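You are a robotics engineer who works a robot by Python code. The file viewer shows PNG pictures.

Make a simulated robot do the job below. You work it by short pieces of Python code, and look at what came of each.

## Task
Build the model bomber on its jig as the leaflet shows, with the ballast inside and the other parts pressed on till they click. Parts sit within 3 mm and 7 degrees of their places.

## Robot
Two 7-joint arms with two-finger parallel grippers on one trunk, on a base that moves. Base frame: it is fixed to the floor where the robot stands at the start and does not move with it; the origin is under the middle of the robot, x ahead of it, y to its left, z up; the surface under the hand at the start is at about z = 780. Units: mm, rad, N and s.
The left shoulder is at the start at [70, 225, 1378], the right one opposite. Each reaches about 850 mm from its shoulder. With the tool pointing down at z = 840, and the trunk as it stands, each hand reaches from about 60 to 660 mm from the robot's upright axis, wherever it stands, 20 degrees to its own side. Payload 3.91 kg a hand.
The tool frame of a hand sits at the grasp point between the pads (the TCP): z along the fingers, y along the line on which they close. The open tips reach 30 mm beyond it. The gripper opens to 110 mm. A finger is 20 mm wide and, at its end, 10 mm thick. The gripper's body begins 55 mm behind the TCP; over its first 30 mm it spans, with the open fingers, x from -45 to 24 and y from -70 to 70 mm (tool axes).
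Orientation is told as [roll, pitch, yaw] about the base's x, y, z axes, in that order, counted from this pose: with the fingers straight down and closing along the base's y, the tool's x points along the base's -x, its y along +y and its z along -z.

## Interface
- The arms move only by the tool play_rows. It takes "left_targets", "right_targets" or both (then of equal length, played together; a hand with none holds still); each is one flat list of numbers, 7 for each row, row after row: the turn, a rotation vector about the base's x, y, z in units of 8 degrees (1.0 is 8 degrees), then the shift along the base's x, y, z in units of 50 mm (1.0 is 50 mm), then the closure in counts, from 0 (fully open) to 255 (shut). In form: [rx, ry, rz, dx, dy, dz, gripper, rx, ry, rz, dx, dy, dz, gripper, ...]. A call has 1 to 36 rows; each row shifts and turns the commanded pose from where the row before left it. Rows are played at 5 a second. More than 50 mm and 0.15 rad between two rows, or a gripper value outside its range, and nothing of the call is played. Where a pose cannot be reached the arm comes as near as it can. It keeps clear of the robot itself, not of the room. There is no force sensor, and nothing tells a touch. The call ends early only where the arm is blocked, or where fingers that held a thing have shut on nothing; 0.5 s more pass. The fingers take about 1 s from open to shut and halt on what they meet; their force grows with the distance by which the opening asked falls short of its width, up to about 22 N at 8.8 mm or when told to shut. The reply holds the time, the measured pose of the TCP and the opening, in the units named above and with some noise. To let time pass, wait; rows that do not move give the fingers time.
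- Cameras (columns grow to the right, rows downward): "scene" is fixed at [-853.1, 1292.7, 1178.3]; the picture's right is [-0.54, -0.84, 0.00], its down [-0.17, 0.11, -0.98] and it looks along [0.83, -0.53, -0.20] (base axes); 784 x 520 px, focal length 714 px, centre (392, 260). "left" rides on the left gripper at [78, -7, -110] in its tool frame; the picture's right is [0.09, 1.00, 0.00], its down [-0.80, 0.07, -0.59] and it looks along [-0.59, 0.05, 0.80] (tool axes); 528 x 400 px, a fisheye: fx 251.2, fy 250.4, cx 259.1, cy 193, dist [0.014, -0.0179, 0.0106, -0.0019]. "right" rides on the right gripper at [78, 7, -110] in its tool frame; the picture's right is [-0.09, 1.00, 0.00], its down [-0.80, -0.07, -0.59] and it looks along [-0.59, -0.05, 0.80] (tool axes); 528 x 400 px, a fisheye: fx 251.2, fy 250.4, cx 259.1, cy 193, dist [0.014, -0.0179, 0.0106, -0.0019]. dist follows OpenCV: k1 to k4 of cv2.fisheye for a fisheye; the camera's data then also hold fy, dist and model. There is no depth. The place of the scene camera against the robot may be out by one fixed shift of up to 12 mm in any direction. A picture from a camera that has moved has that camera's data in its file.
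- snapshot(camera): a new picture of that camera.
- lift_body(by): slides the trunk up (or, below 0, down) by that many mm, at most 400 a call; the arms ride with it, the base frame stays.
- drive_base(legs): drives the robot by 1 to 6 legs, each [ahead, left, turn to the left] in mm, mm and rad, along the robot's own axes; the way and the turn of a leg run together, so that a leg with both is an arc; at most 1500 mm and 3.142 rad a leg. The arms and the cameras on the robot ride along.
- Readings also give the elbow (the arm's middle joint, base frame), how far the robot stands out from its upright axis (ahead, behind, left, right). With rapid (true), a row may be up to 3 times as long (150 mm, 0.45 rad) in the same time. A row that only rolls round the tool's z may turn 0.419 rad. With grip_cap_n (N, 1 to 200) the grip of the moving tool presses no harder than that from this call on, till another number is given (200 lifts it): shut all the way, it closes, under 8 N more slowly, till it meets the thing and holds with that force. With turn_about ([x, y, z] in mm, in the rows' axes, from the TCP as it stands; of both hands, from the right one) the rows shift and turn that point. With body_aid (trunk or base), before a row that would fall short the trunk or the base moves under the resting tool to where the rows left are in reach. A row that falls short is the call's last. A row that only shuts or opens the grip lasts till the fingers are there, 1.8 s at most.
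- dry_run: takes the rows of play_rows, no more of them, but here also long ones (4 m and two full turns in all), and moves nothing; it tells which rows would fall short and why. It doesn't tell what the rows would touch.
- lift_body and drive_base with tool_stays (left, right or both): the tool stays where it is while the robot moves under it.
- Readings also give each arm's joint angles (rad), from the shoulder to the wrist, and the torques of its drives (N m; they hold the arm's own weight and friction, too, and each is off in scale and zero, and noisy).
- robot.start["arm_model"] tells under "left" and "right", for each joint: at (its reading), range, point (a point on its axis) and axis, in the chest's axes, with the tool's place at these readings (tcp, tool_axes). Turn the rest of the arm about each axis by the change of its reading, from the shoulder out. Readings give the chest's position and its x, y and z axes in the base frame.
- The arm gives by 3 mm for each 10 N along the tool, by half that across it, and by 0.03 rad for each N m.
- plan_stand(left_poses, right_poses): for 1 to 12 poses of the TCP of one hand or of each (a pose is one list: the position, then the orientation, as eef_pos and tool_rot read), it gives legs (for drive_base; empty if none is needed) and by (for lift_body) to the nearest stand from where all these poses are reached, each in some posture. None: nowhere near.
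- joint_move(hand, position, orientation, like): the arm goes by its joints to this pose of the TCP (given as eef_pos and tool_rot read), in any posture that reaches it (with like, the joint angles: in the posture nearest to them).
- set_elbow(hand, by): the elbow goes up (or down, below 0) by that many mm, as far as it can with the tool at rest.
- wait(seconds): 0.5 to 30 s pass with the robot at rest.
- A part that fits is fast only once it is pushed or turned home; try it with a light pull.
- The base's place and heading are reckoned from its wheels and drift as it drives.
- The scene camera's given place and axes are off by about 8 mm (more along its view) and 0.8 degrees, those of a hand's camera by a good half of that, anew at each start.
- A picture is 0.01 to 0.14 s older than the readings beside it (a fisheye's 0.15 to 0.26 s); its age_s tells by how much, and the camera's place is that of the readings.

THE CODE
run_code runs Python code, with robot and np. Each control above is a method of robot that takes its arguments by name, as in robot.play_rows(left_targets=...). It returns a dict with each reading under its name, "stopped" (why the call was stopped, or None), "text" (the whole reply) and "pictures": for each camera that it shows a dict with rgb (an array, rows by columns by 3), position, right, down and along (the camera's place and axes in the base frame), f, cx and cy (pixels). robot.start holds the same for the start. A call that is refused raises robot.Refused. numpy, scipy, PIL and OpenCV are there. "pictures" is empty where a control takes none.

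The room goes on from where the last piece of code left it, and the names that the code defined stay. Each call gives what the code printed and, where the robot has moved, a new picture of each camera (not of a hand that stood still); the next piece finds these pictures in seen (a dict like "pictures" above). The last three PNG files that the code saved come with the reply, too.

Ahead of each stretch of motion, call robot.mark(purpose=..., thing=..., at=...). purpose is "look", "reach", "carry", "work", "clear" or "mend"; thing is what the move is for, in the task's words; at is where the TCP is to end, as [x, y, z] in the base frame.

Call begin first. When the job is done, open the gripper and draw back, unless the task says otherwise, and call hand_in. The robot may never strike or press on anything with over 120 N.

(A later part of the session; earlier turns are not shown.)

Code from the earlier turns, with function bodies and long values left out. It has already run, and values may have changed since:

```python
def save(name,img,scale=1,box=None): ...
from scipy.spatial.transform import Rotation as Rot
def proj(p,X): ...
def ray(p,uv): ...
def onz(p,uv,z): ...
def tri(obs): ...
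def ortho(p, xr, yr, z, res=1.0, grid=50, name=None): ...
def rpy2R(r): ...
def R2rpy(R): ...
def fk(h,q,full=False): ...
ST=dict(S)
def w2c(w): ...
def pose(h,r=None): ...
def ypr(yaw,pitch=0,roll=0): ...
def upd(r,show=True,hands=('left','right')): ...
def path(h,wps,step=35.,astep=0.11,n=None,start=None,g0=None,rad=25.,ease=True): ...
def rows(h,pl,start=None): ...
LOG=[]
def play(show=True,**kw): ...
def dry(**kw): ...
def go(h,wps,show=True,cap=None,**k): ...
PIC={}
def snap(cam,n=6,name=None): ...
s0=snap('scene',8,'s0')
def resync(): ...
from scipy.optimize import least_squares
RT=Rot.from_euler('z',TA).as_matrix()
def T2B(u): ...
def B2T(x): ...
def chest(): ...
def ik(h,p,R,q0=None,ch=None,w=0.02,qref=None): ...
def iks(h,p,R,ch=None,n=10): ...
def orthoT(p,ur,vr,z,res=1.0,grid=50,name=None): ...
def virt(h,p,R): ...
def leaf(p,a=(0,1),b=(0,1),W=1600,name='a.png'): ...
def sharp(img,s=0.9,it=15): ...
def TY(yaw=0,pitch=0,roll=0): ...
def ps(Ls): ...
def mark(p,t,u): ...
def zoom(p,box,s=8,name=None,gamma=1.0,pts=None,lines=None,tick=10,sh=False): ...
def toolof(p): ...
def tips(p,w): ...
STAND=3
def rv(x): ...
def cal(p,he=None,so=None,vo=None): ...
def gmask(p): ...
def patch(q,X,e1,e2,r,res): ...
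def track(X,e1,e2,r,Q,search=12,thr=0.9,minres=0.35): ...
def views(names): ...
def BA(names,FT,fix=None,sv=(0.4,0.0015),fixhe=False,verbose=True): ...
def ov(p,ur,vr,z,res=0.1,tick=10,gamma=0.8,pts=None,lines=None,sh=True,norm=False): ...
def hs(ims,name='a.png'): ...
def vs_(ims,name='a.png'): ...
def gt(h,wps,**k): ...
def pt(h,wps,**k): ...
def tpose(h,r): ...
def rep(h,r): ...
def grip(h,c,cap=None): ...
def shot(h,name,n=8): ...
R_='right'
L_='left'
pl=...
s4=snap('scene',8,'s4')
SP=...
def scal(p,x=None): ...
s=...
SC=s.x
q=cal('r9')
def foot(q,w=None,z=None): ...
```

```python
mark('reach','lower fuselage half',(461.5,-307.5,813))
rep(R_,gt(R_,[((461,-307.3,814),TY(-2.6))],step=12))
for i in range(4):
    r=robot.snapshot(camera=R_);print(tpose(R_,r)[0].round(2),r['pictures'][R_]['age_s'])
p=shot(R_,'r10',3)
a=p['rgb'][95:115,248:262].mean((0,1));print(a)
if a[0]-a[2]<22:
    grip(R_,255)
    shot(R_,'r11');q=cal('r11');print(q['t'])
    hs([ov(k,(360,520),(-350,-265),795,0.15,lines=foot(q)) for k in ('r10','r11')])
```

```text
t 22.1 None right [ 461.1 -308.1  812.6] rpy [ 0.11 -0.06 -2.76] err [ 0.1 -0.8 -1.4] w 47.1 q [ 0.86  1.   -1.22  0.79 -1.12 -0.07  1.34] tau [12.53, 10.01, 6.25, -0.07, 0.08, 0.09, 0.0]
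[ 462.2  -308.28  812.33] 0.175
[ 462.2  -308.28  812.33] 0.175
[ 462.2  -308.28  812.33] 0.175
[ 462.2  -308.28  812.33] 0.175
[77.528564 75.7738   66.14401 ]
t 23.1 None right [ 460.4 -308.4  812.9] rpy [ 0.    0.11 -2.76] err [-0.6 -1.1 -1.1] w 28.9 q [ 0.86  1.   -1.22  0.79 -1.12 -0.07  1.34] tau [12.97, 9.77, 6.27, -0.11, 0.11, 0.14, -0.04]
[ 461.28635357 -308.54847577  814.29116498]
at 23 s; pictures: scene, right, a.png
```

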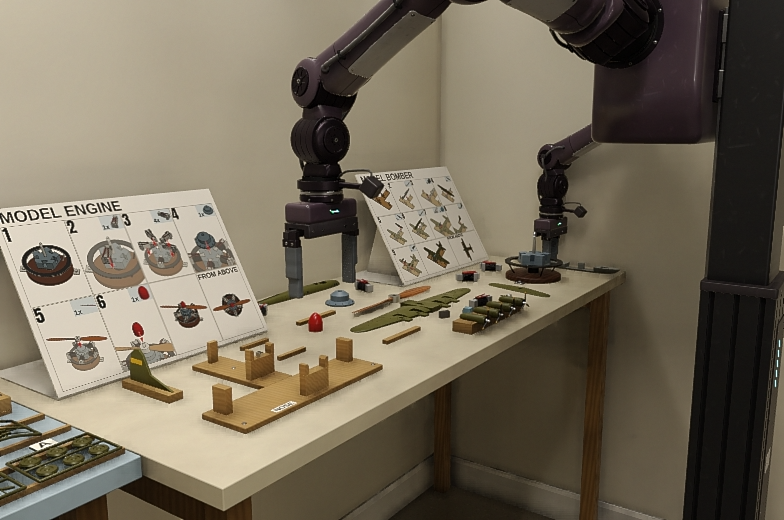

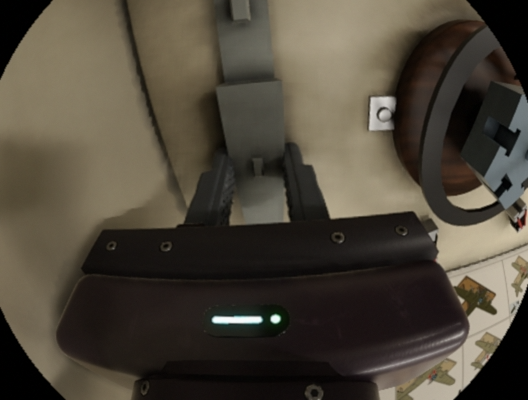

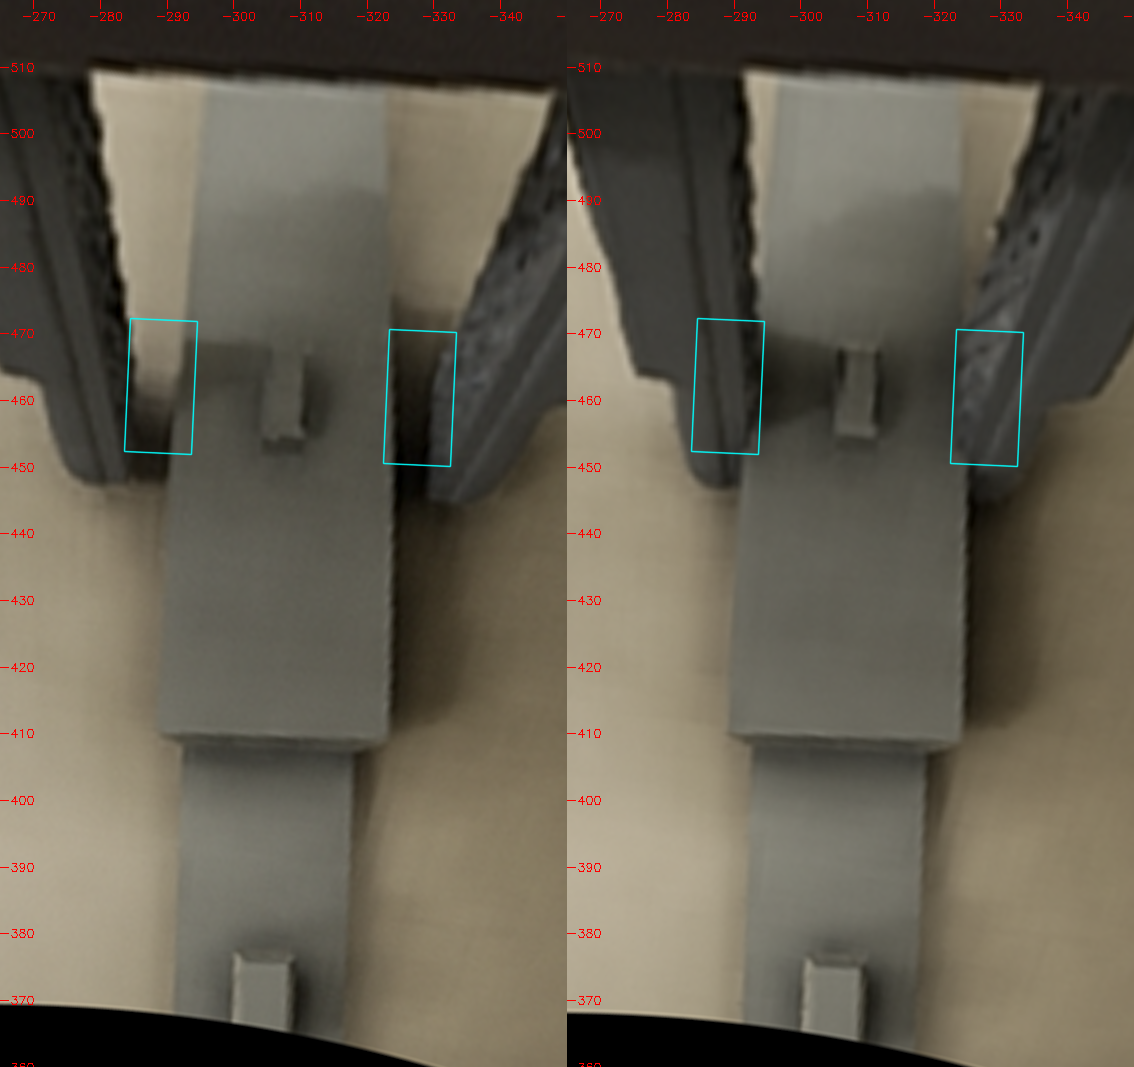

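```python
LAST={}
_rep=rep
def rep(h,r):
    LAST['r']=r;return _rep(h,r)
def shot(h,name,n=8):
    p=snap(h,n,name);p['stand']=STAND;p['w']=ST[h+'_gripper_width'];p['name']=name
    t,R=toolof(p);ts=[t,pose(h)[0]];Rs=[R,pose(h)[1]];r=LAST.get('r')
    if r and r['time']==ST['time'] and h in r.get('pictures',{}):
        a=dict(r['pictures'][h]);a['cam']=h;t,R=toolof(a);ts.append(t);Rs.append(R)
    p['tl']=(B2T(np.mean(ts,0)),RT.T@Rot.from_matrix(Rs).mean().as_matrix());return p
q=cal('l6')
for X in [(410,500,950),(410,530,940),(430,520,930)]:
    R=RT.T@TY(0,0,55);print(proj(q,[np.array(X)+R@np.array([a,0,32]) for a in (198,52,30,-122)]).round().tolist())
W1=[((461,-307,880),TY(-2.6)),((455,-270,975),TY()),((420,150,985),TY(0,0,10)),((425,520,940),TY(0,0,55))]
pl=pt(R_,W1,step=42);print(len(pl));dry(right=pl);
```

```text
[[-10000.0, -36.0], [15.0, 133.0], [22.0, 155.0], [77.0, 265.0]]
[[27.0, -50.0], [43.0, 126.0], [49.0, 149.0], [99.0, 263.0]]
[[27.0, -22.0], [48.0, 142.0], [55.0, 163.0], [101.0, 265.0]]
25
every row is in reach
at 23 s; pictures: scene
```

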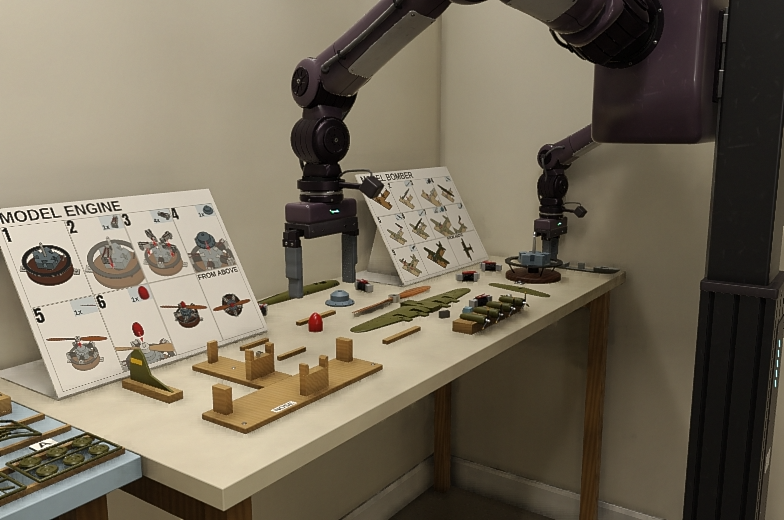

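```python
mark('carry','lower fuselage half',(494,783,850))
rep(R_,gt(R_,[((461,-305,880),TY(-2.6)),((455,-270,975),TY()),((448,-190,980),TY())],step=30))
shot(R_,'r12',4);zoom(PIC['r12'],(180,0,340,230),4,None)
hs([zoom(PIC[k],(180,0,340,230),4,None,0.7,tick=20) for k in ('r11','r12')])
```

```text
t 25.6 None right [ 448.4 -190.7  980. ] rpy [ 0.06  0.11 -0.01] err [ 0.4 -0.7  0. ] w 28.9 q [ 1.16  1.27 -1.29  1.6  -1.46 -0.12  1.88] tau [11.38, 5.49, 9.27, -0.08, 0.16, 0.23, -0.07]
at 26 s; pictures: scene, right, a.png
```

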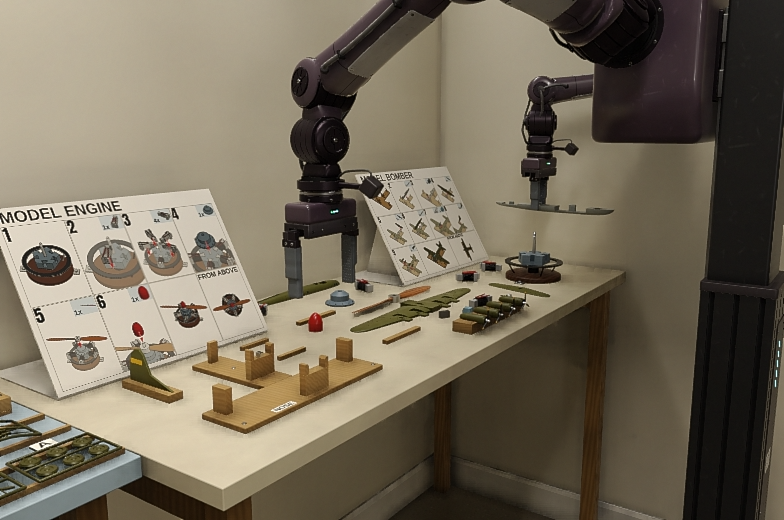

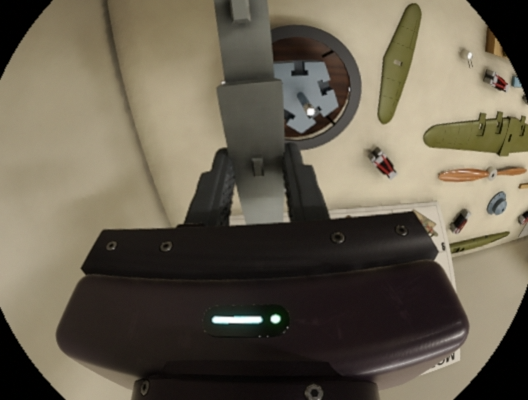

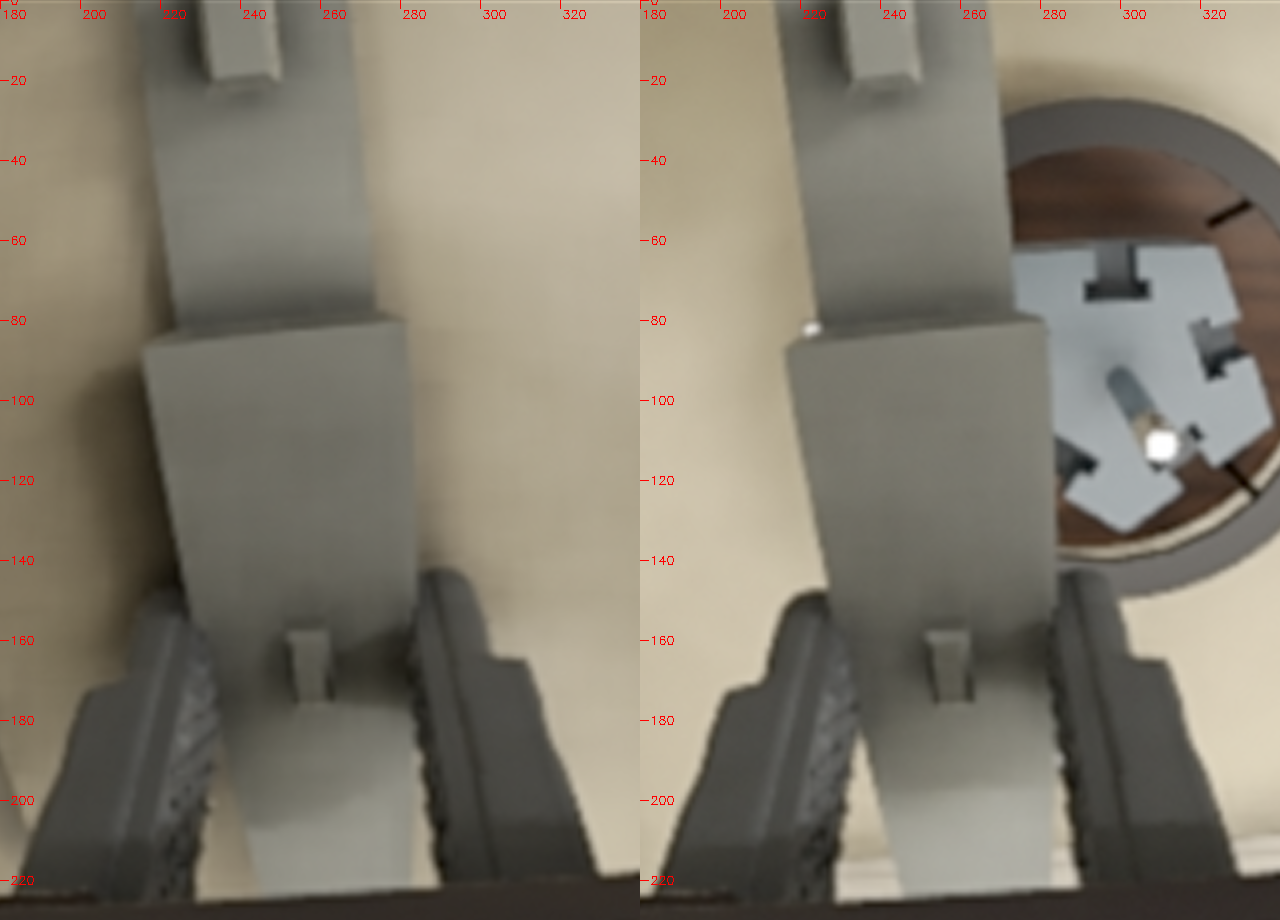

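```python
pl=pt(R_,[((415,150,960),TY(0,0,8)),((425,520,935),TY(0,0,55))],step=42);d=dry(right=pl)
if 'every row' in d['text']:
    rep(R_,gt(R_,[((415,150,960),TY(0,0,8))],step=42));shot(R_,'r13',6)
    rep(R_,gt(R_,[((425,520,935),TY(0,0,55))],step=42,astep=0.12));shot(R_,'r14',6);shot(L_,'l14',8);s5=snap('scene',8,'s5')
    zoom(PIC['l14'],(0,0,180,290),4,'a.png',0.7,tick=20);zoom(s5,(240,200,480,300),6,'b.png',0.7,tick=20)
```

```text
every row is in reach
t 28.1 None right [417.3 151.4 960.5] rpy [8.25 0.17 0.05] err [2.3 1.4 0.5] w 28.9 q [ 1.34  0.65 -1.62  1.87 -1.31 -0.18  2.76] tau [14.51, 0.74, 8.97, 1.0, 0.41, 0.22, -0.05]
t 30.9 None right [426.5 520.8 933. ] rpy [55.   -0.11 -0.07] err [ 1.5  0.8 -2. ] w 28.9 q [ 0.99 -0.04 -1.56  1.15 -0.5   0.    2.45] tau [15.21, -5.3, 8.46, 3.72, 1.36, 0.67, 0.01]
at 31 s; pictures: scene, right, a.png, b.png
```

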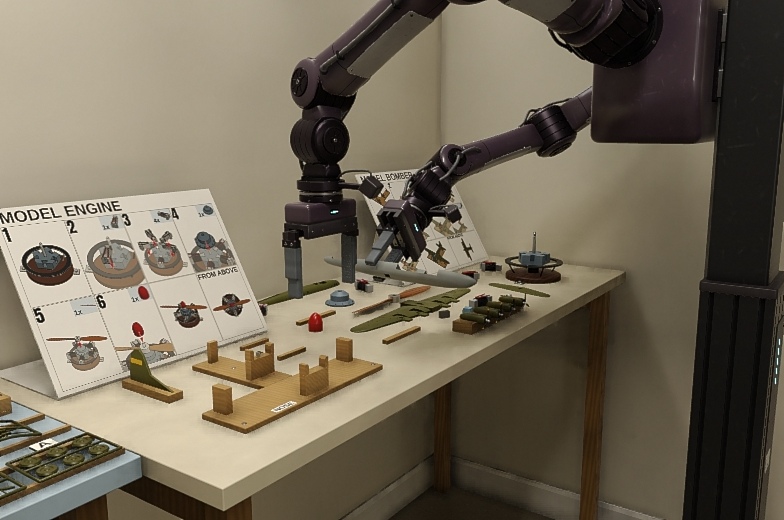

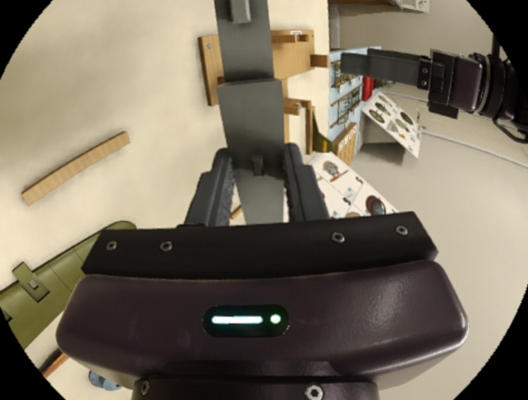

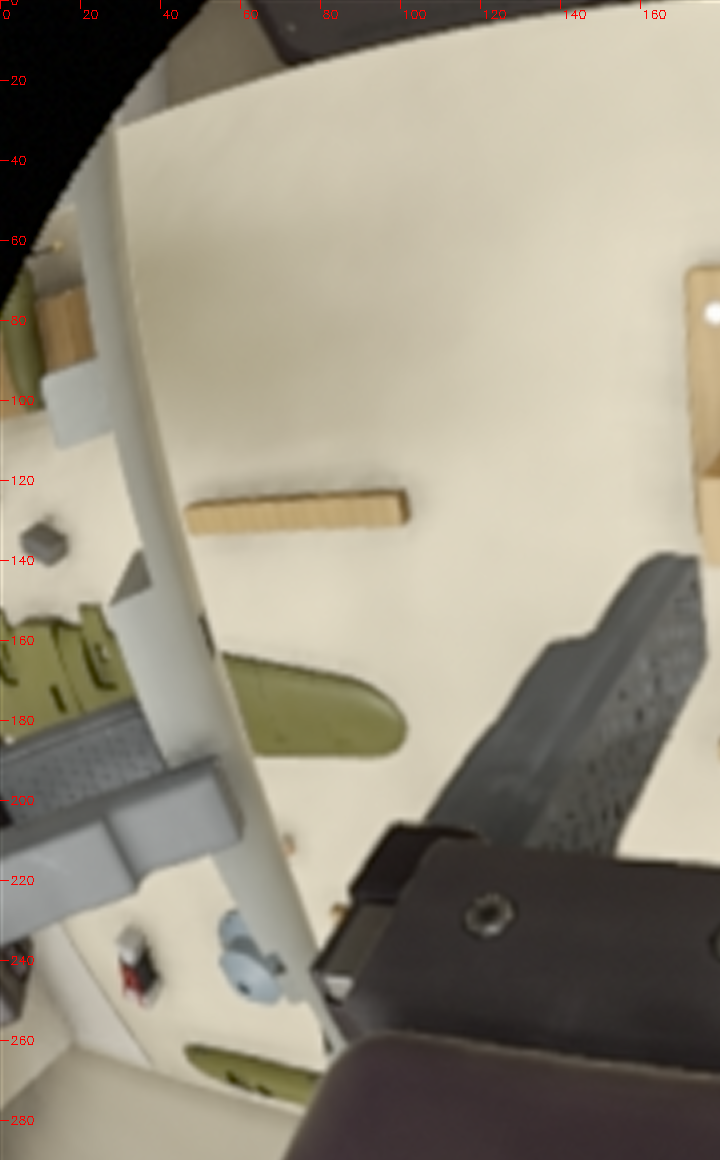

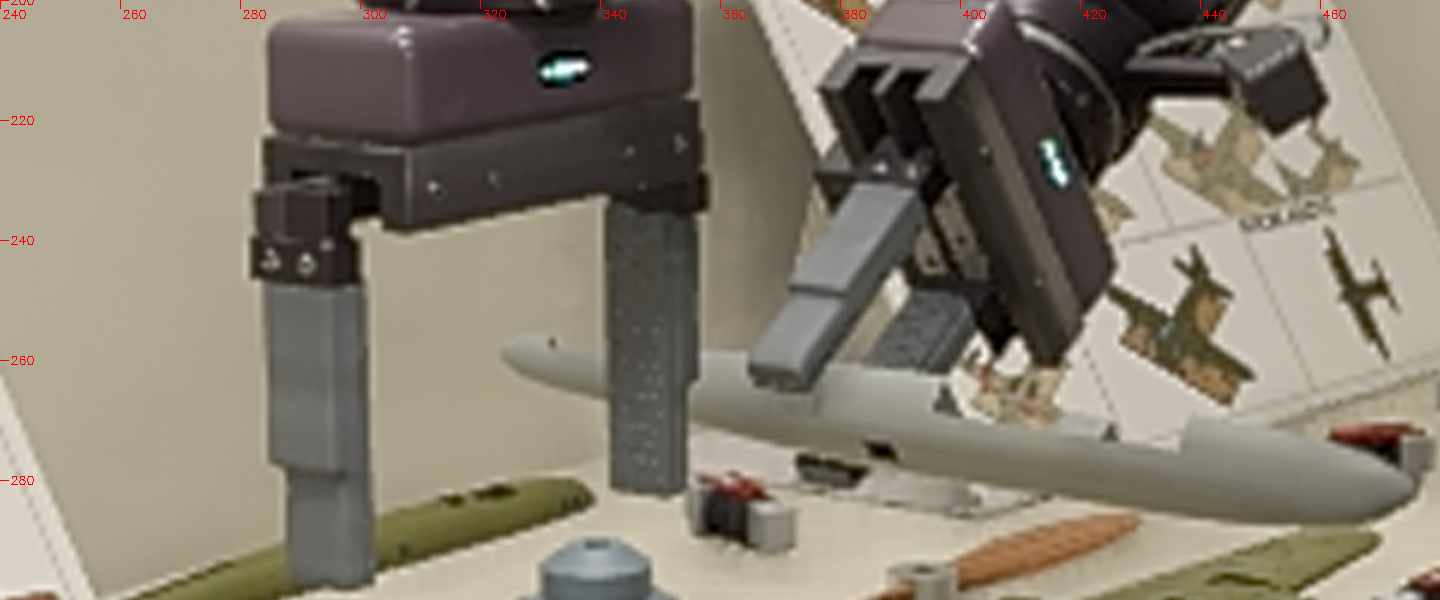

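```python
qr=cal('r14');ql=cal('l14')
def intool(q,qr):
    o=dict(q);o['position']=qr['R'].T@(q['position']-qr['t'])
    for k in ('right','down','along'): o[k]=qr['R'].T@q[k]
    return o
def onax(p,uv,ax,val):
    d=ray(p,uv);o=np.asarray(p['position']);t=(val-o[ax])/d[...,ax];return o+t[...,None]*d
o=intool(ql,qr)
print('corner',onax(o,(27.5,151.2),1,17).round(1),'hole',onax(o,[(50.2,153.3),(53.2,165)],1,0).round(1),'peg',onax(o,[(10.3,94.5),(14,111.7),(28,108)],1,4).round(1),'finger',onax(o,[(54,191),(60,209)],1,25).round(1))
o=intool(scal(s5),qr)
print('scene corners',onax(o,[(398,262.2),(438,269.8)],1,17).round(1),'hole',onax(o,(386.6,274.9),1,0).round(1))
zoom(PIC['l14'],(0,85,80,215),9,'a.png',0.8,sh=True)
hs([ov(k,(335,600),(745,825),822,0.2) for k in ('l1','l3','l6','l14')],'b.png')
hs([ov('r13',(290,570),(-60,420),785,0.3,tick=20)],'c.png')
```

```text
corner [53.2 17.  17.2] hole [[38.2  0.  32.7]
 [26.1  0.  31.9]] peg [[101.5   4.   11.5]
 [ 86.5   4.   11.2]
 [ 85.4   4.   24.9]] finger [[13.4 25.  30.1]
 [-6.3 25.  28.3]]
scene corners [[ 53.   17.   18.4]
 [133.3  17.   22.6]] hole [32.7  0.  35.3]
at 31 s; pictures: a.png, b.png, c.png
```

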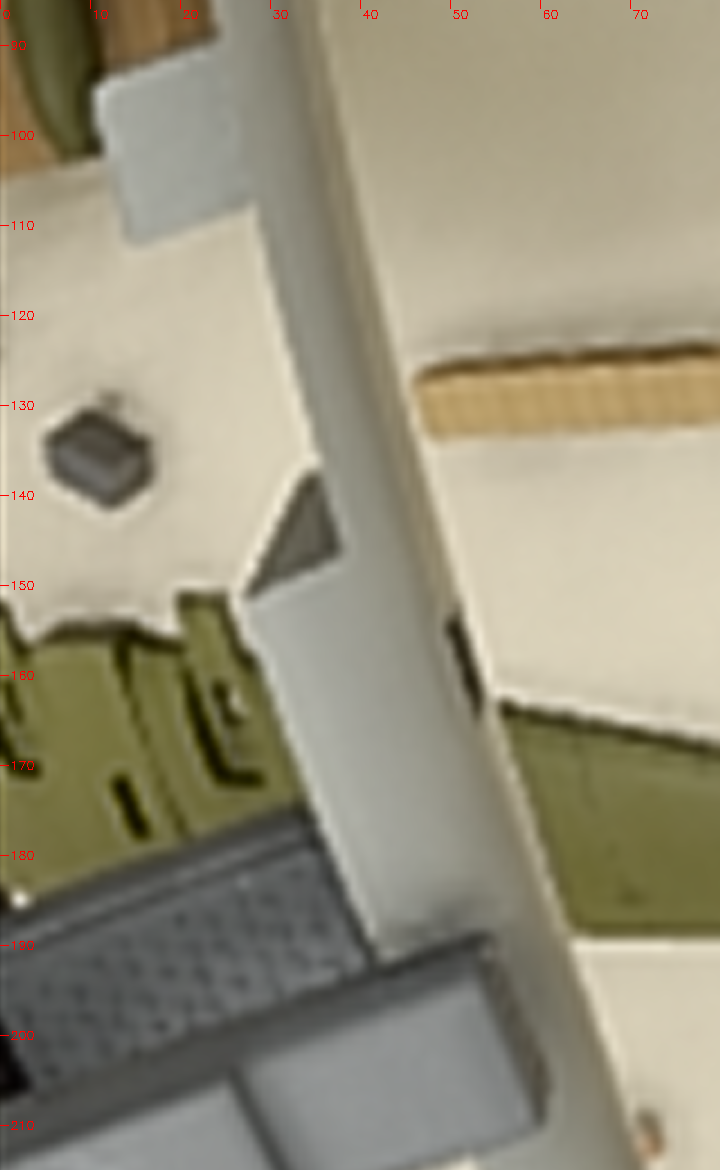

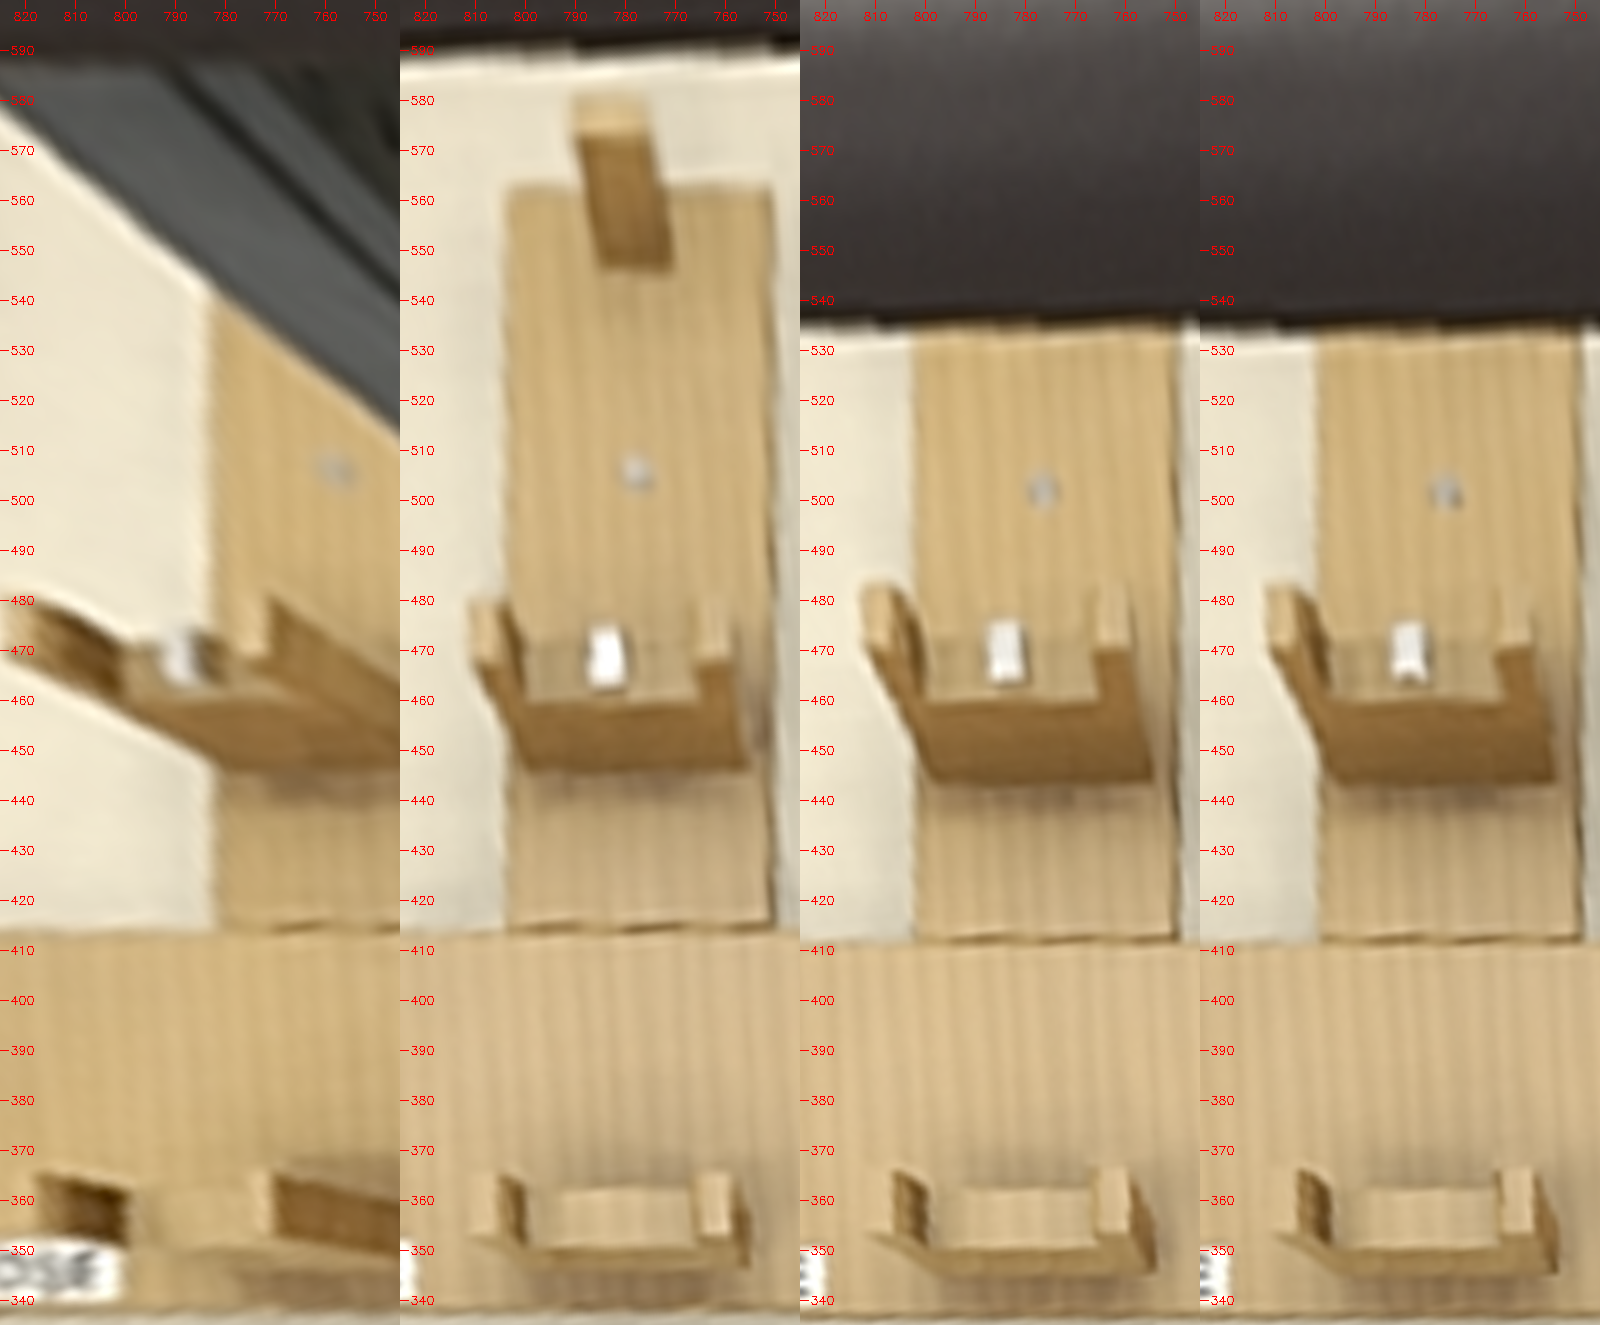

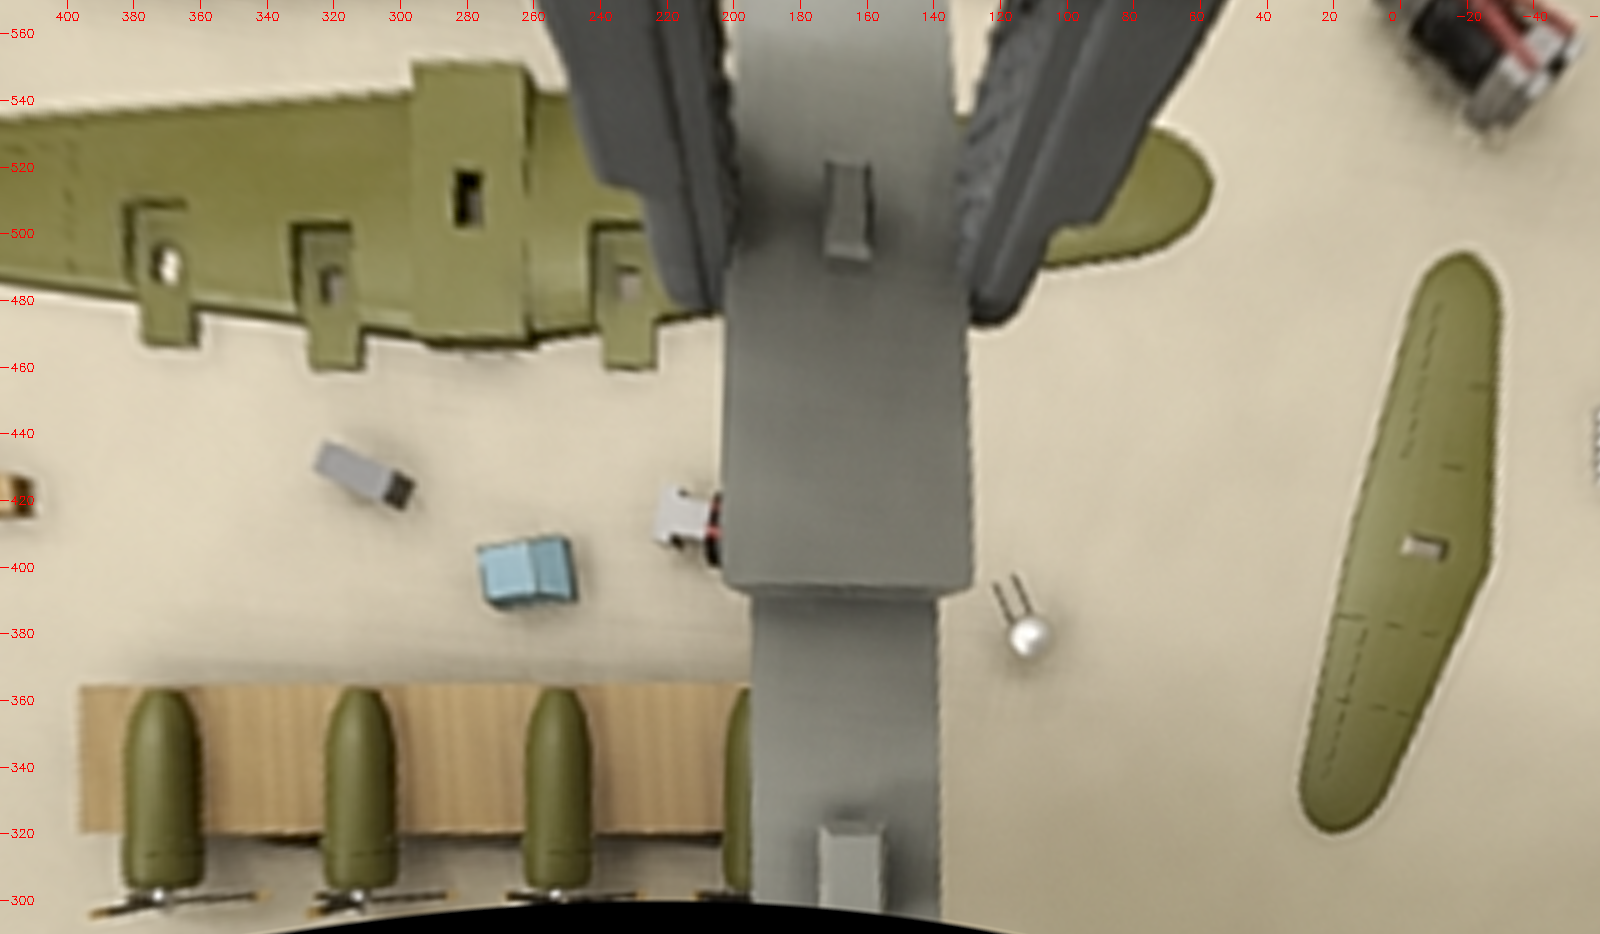

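```python
hs([ov('l3',(0,900),(950,1750),780,1.0,tick=100),ov('l6',(0,900),(950,1750),780,1.0,tick=100)],'a.png')
zoom(PIC['r14'],(290,0,470,230),5,'b.png',0.8,tick=20)
q=scal(s0)
for z in (200,250,300,350): print(z,T2B(onz(q,[(568,518),(573,506),(605,492),(660,493),(688,496)],z)).round().tolist())
print('left leg',onax(q,[(251,494)],0,285).round(),onax(q,[(251,494)],0,300).round(),'right leg',onax(q,[(590,302),(609,291)],1,-320).round())
vs_([ov('l1',(-50,400),(-400,500),300,1.0,tick=50,gamma=0.5),ov('l3',(-50,400),(-170,1300),300,1.0,tick=50,gamma=0.5)],'c.png')
```

```text
200 [[285.0, 44.0, 200.0], [318.0, -9.0, 200.0], [323.0, -133.0, 200.0], [241.0, -252.0, 200.0], [191.0, -301.0, 200.0]]
250 [[227.0, 108.0, 250.0], [259.0, 58.0, 250.0], [263.0, -60.0, 250.0], [185.0, -173.0, 250.0], [138.0, -219.0, 250.0]]
300 [[169.0, 172.0, 300.0], [199.0, 125.0, 300.0], [202.0, 13.0, 300.0], [129.0, -93.0, 300.0], [85.0, -138.0, 300.0]]
350 [[111.0, 236.0, 350.0], [139.0, 192.0, 350.0], [142.0, 87.0, 350.0], [73.0, -14.0, 350.0], [31.0, -56.0, 350.0]]
left leg [[285. 975. 739.]] [[300. 961. 728.]] right leg [[ 344. -320.  691.]
 [ 294. -320.  728.]]
at 31 s; pictures: a.png, b.png, c.png
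```

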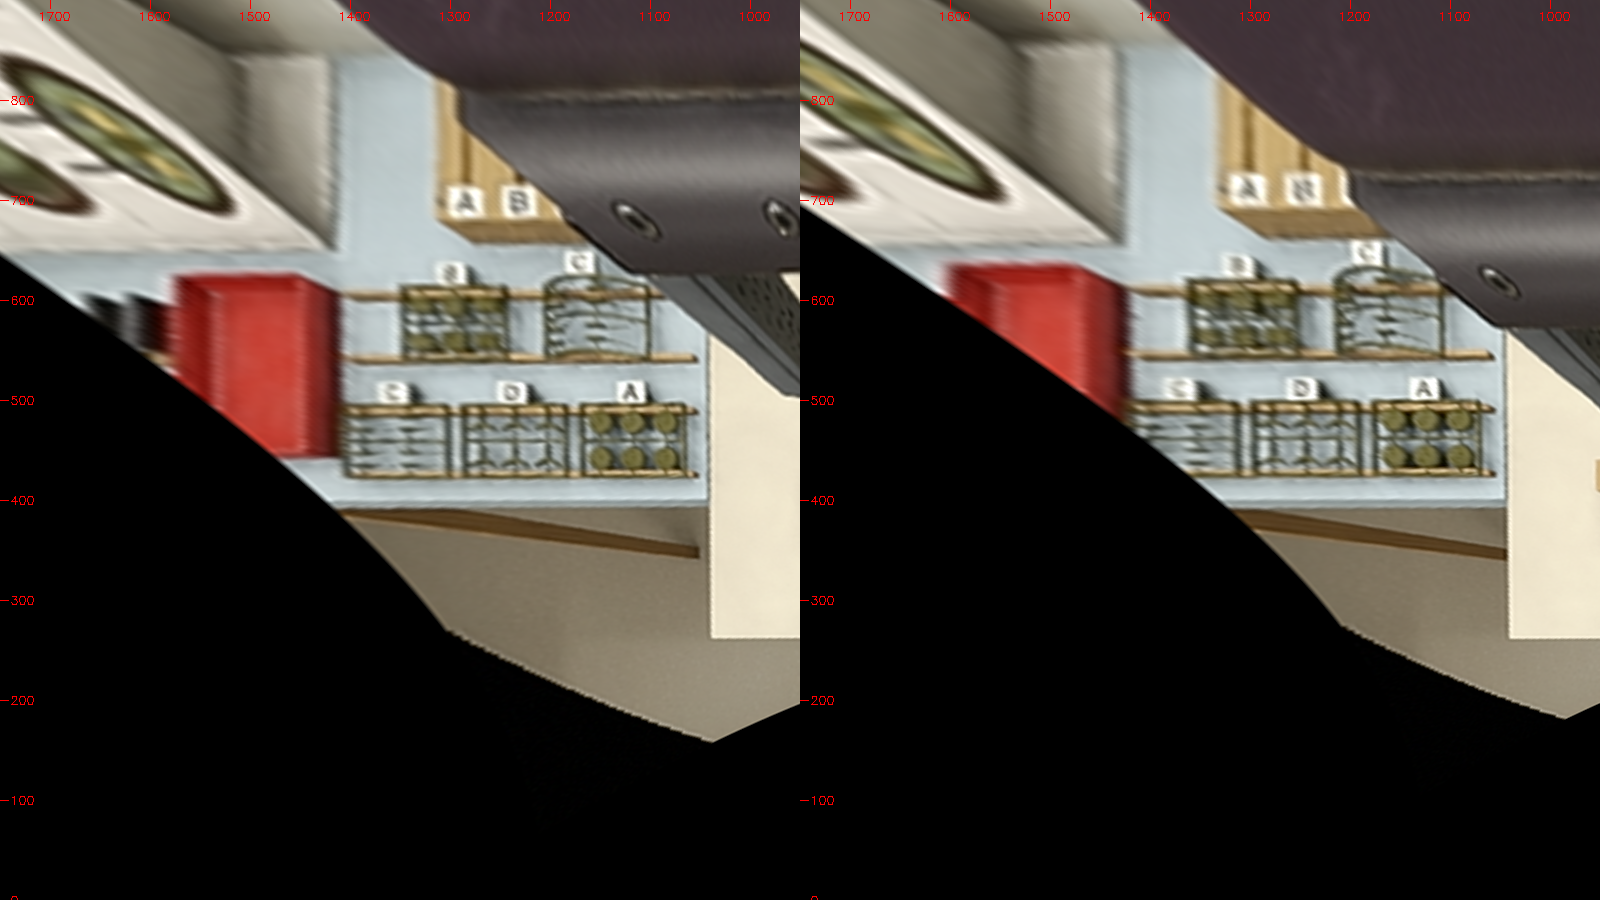

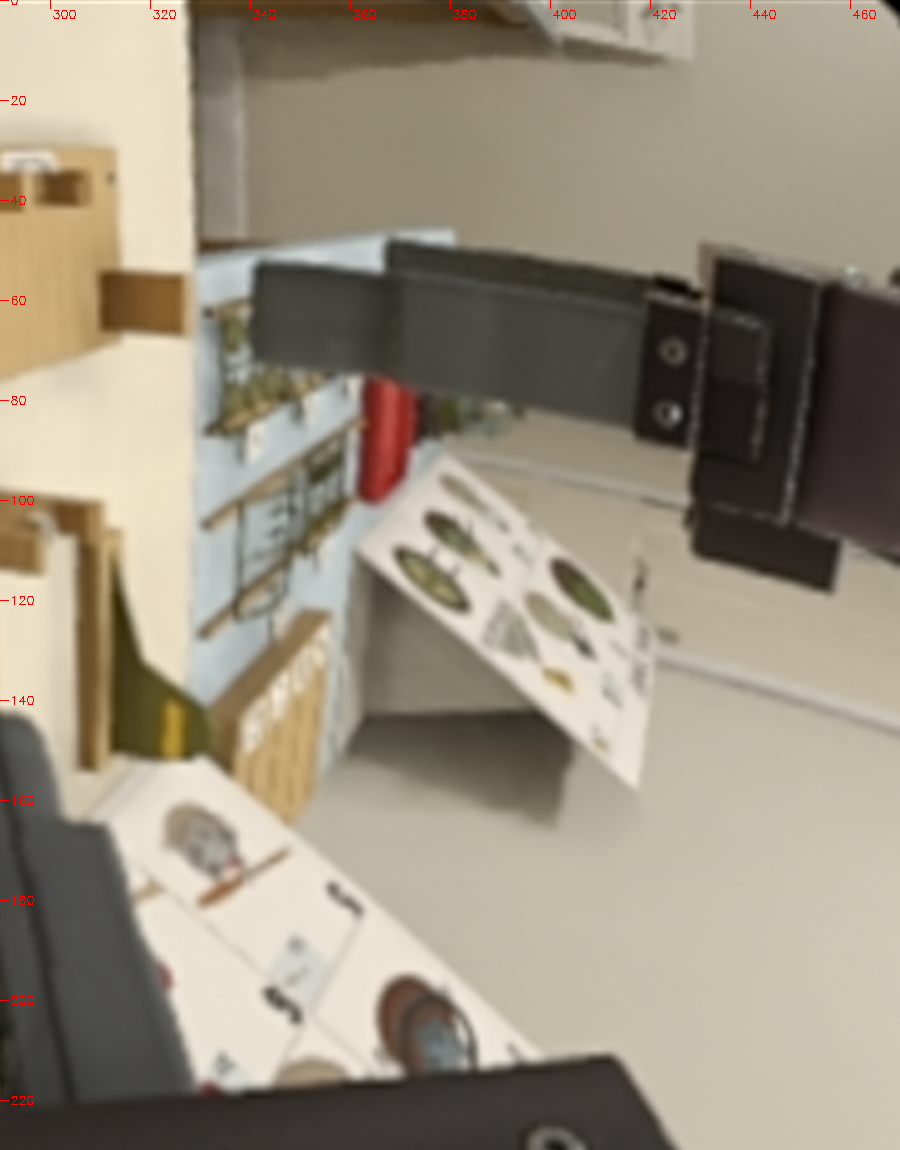

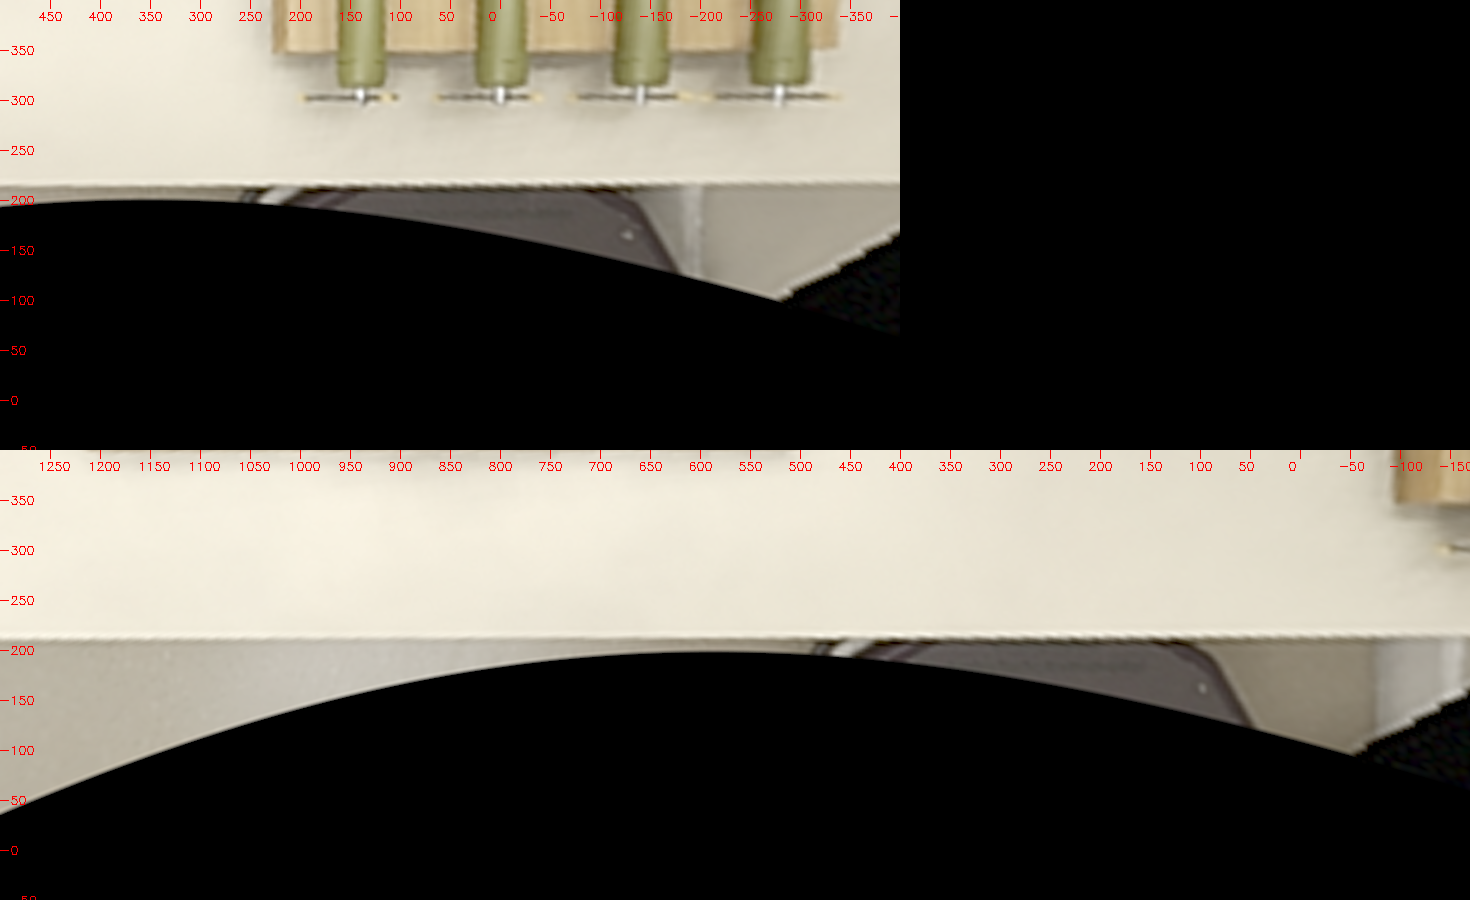

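```python
mark('carry','lower fuselage half',(497,782.5,854))
r=robot.drive_base(legs=[[30,527,0]],tool_stays='right');print(r['text']);upd(r,False);resync();STAND=4
print(B2T(r['chest position']),B2T(r['right_eef_pos']))
pl=pt(R_,[((470,700,925),TY()),((497,782.5,895),TY()),((497,782.5,852),TY())],step=40,astep=0.12);dry(right=pl);
```

```text
time: 41.6
left_eef_pos: [-99.3, 1314.3, 957.3]
left_tool_rot: [-0.001, 0.002, 0.394]
left_gripper_width: 110.1
left_joint angles: [-0.644, 1.812, 0.145, 1.702, -1.038, 0.127, 1.831]
left_joint torques: [8.44, 11.41, 7.72, -1.2, 0.04, 0.07, 0.13]
left_elbow: [-338.3, 1233.6, 1364.1]
right_eef_pos: [201.3, 636.5, 933.7]
right_tool_rot: [0.962, 0.001, 0.388]
right_gripper_width: 28.9
right_joint angles: [0.991, 1.314, -1.581, 1.698, -0.654, 0.695, 1.998]
right_joint torques: [10.41, 6.35, 8.32, 1.1, 0.66, 0.98, -0.06]
right_elbow: [74.4, 295.7, 1265.5]
trunk travel left (down, up): [-811.0, 129.0]
robot x, y, heading: [-261.2, 705.6, 0.393]
stands out: [448.0, 265.0, 581.0, 572.0]
chest position: [-258.7, 709.2, 1316.5]
chest axes: [[0.9231, 0.3846, -0.003], [-0.3846, 0.9231, -0.0004], [0.0026, 0.0015, 1.0]]
[  29.75855419  754.32404075 1316.5       ] [427.76856185 512.51146084 933.7       ]
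every row is in reach
at 42 s; pictures: scene, right, left
```

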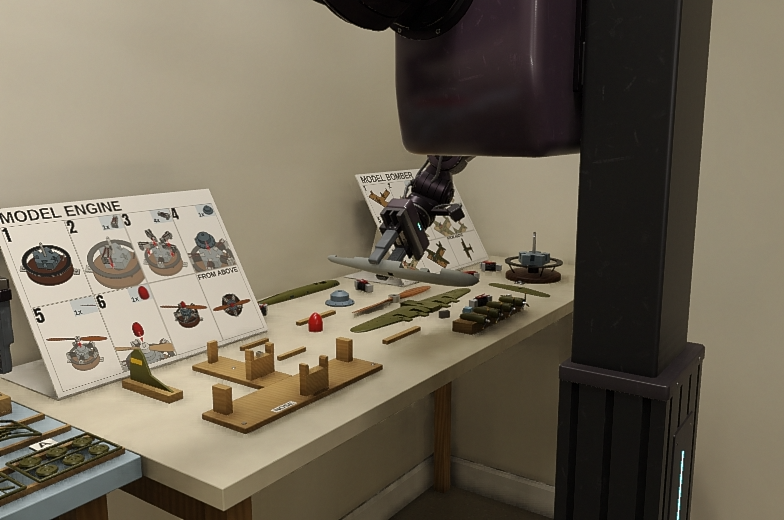

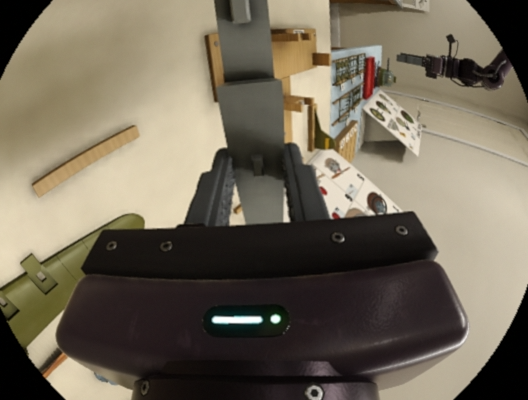

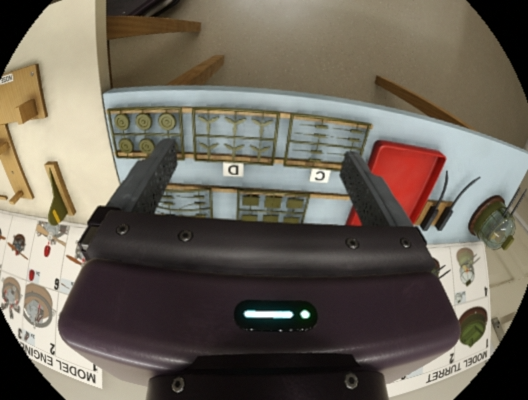

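```python
LAST['r']=r;shot(R_,'r15',6);shot(L_,'l15',6)
rep(R_,gt(R_,[((445,680,925),TY())],step=40,astep=0.12));shot(R_,'r16')
rep(R_,gt(R_,[((480,745,895),TY())],step=30));shot(R_,'r17')
hs([ov(k,(335,600),(735,835),821,0.2) for k in ('l3','r16','r17')],'b.png')
```

```text
t 44.0 None right [445.5 679.8 924.4] rpy [ 0.   -0.23  0.1 ] err [ 0.5 -0.2 -0.6] w 28.9 q [ 1.35  0.48 -1.72  1.75 -1.35 -0.24  2.82] tau [15.75, 0.72, 8.66, 1.2, 0.11, 0.07, -0.01]
t 45.2 None right [480.2 745.8 893.5] rpy [-0.06 -0.17  0.1 ] err [ 0.2  0.8 -1.5] w 28.9 q [ 1.35  0.22 -1.79  1.42 -1.27 -0.18  2.78] tau [16.55, -1.26, 8.71, 0.3, 0.21, 0.13, -0.07]
at 45 s; pictures: scene, right, b.png
```

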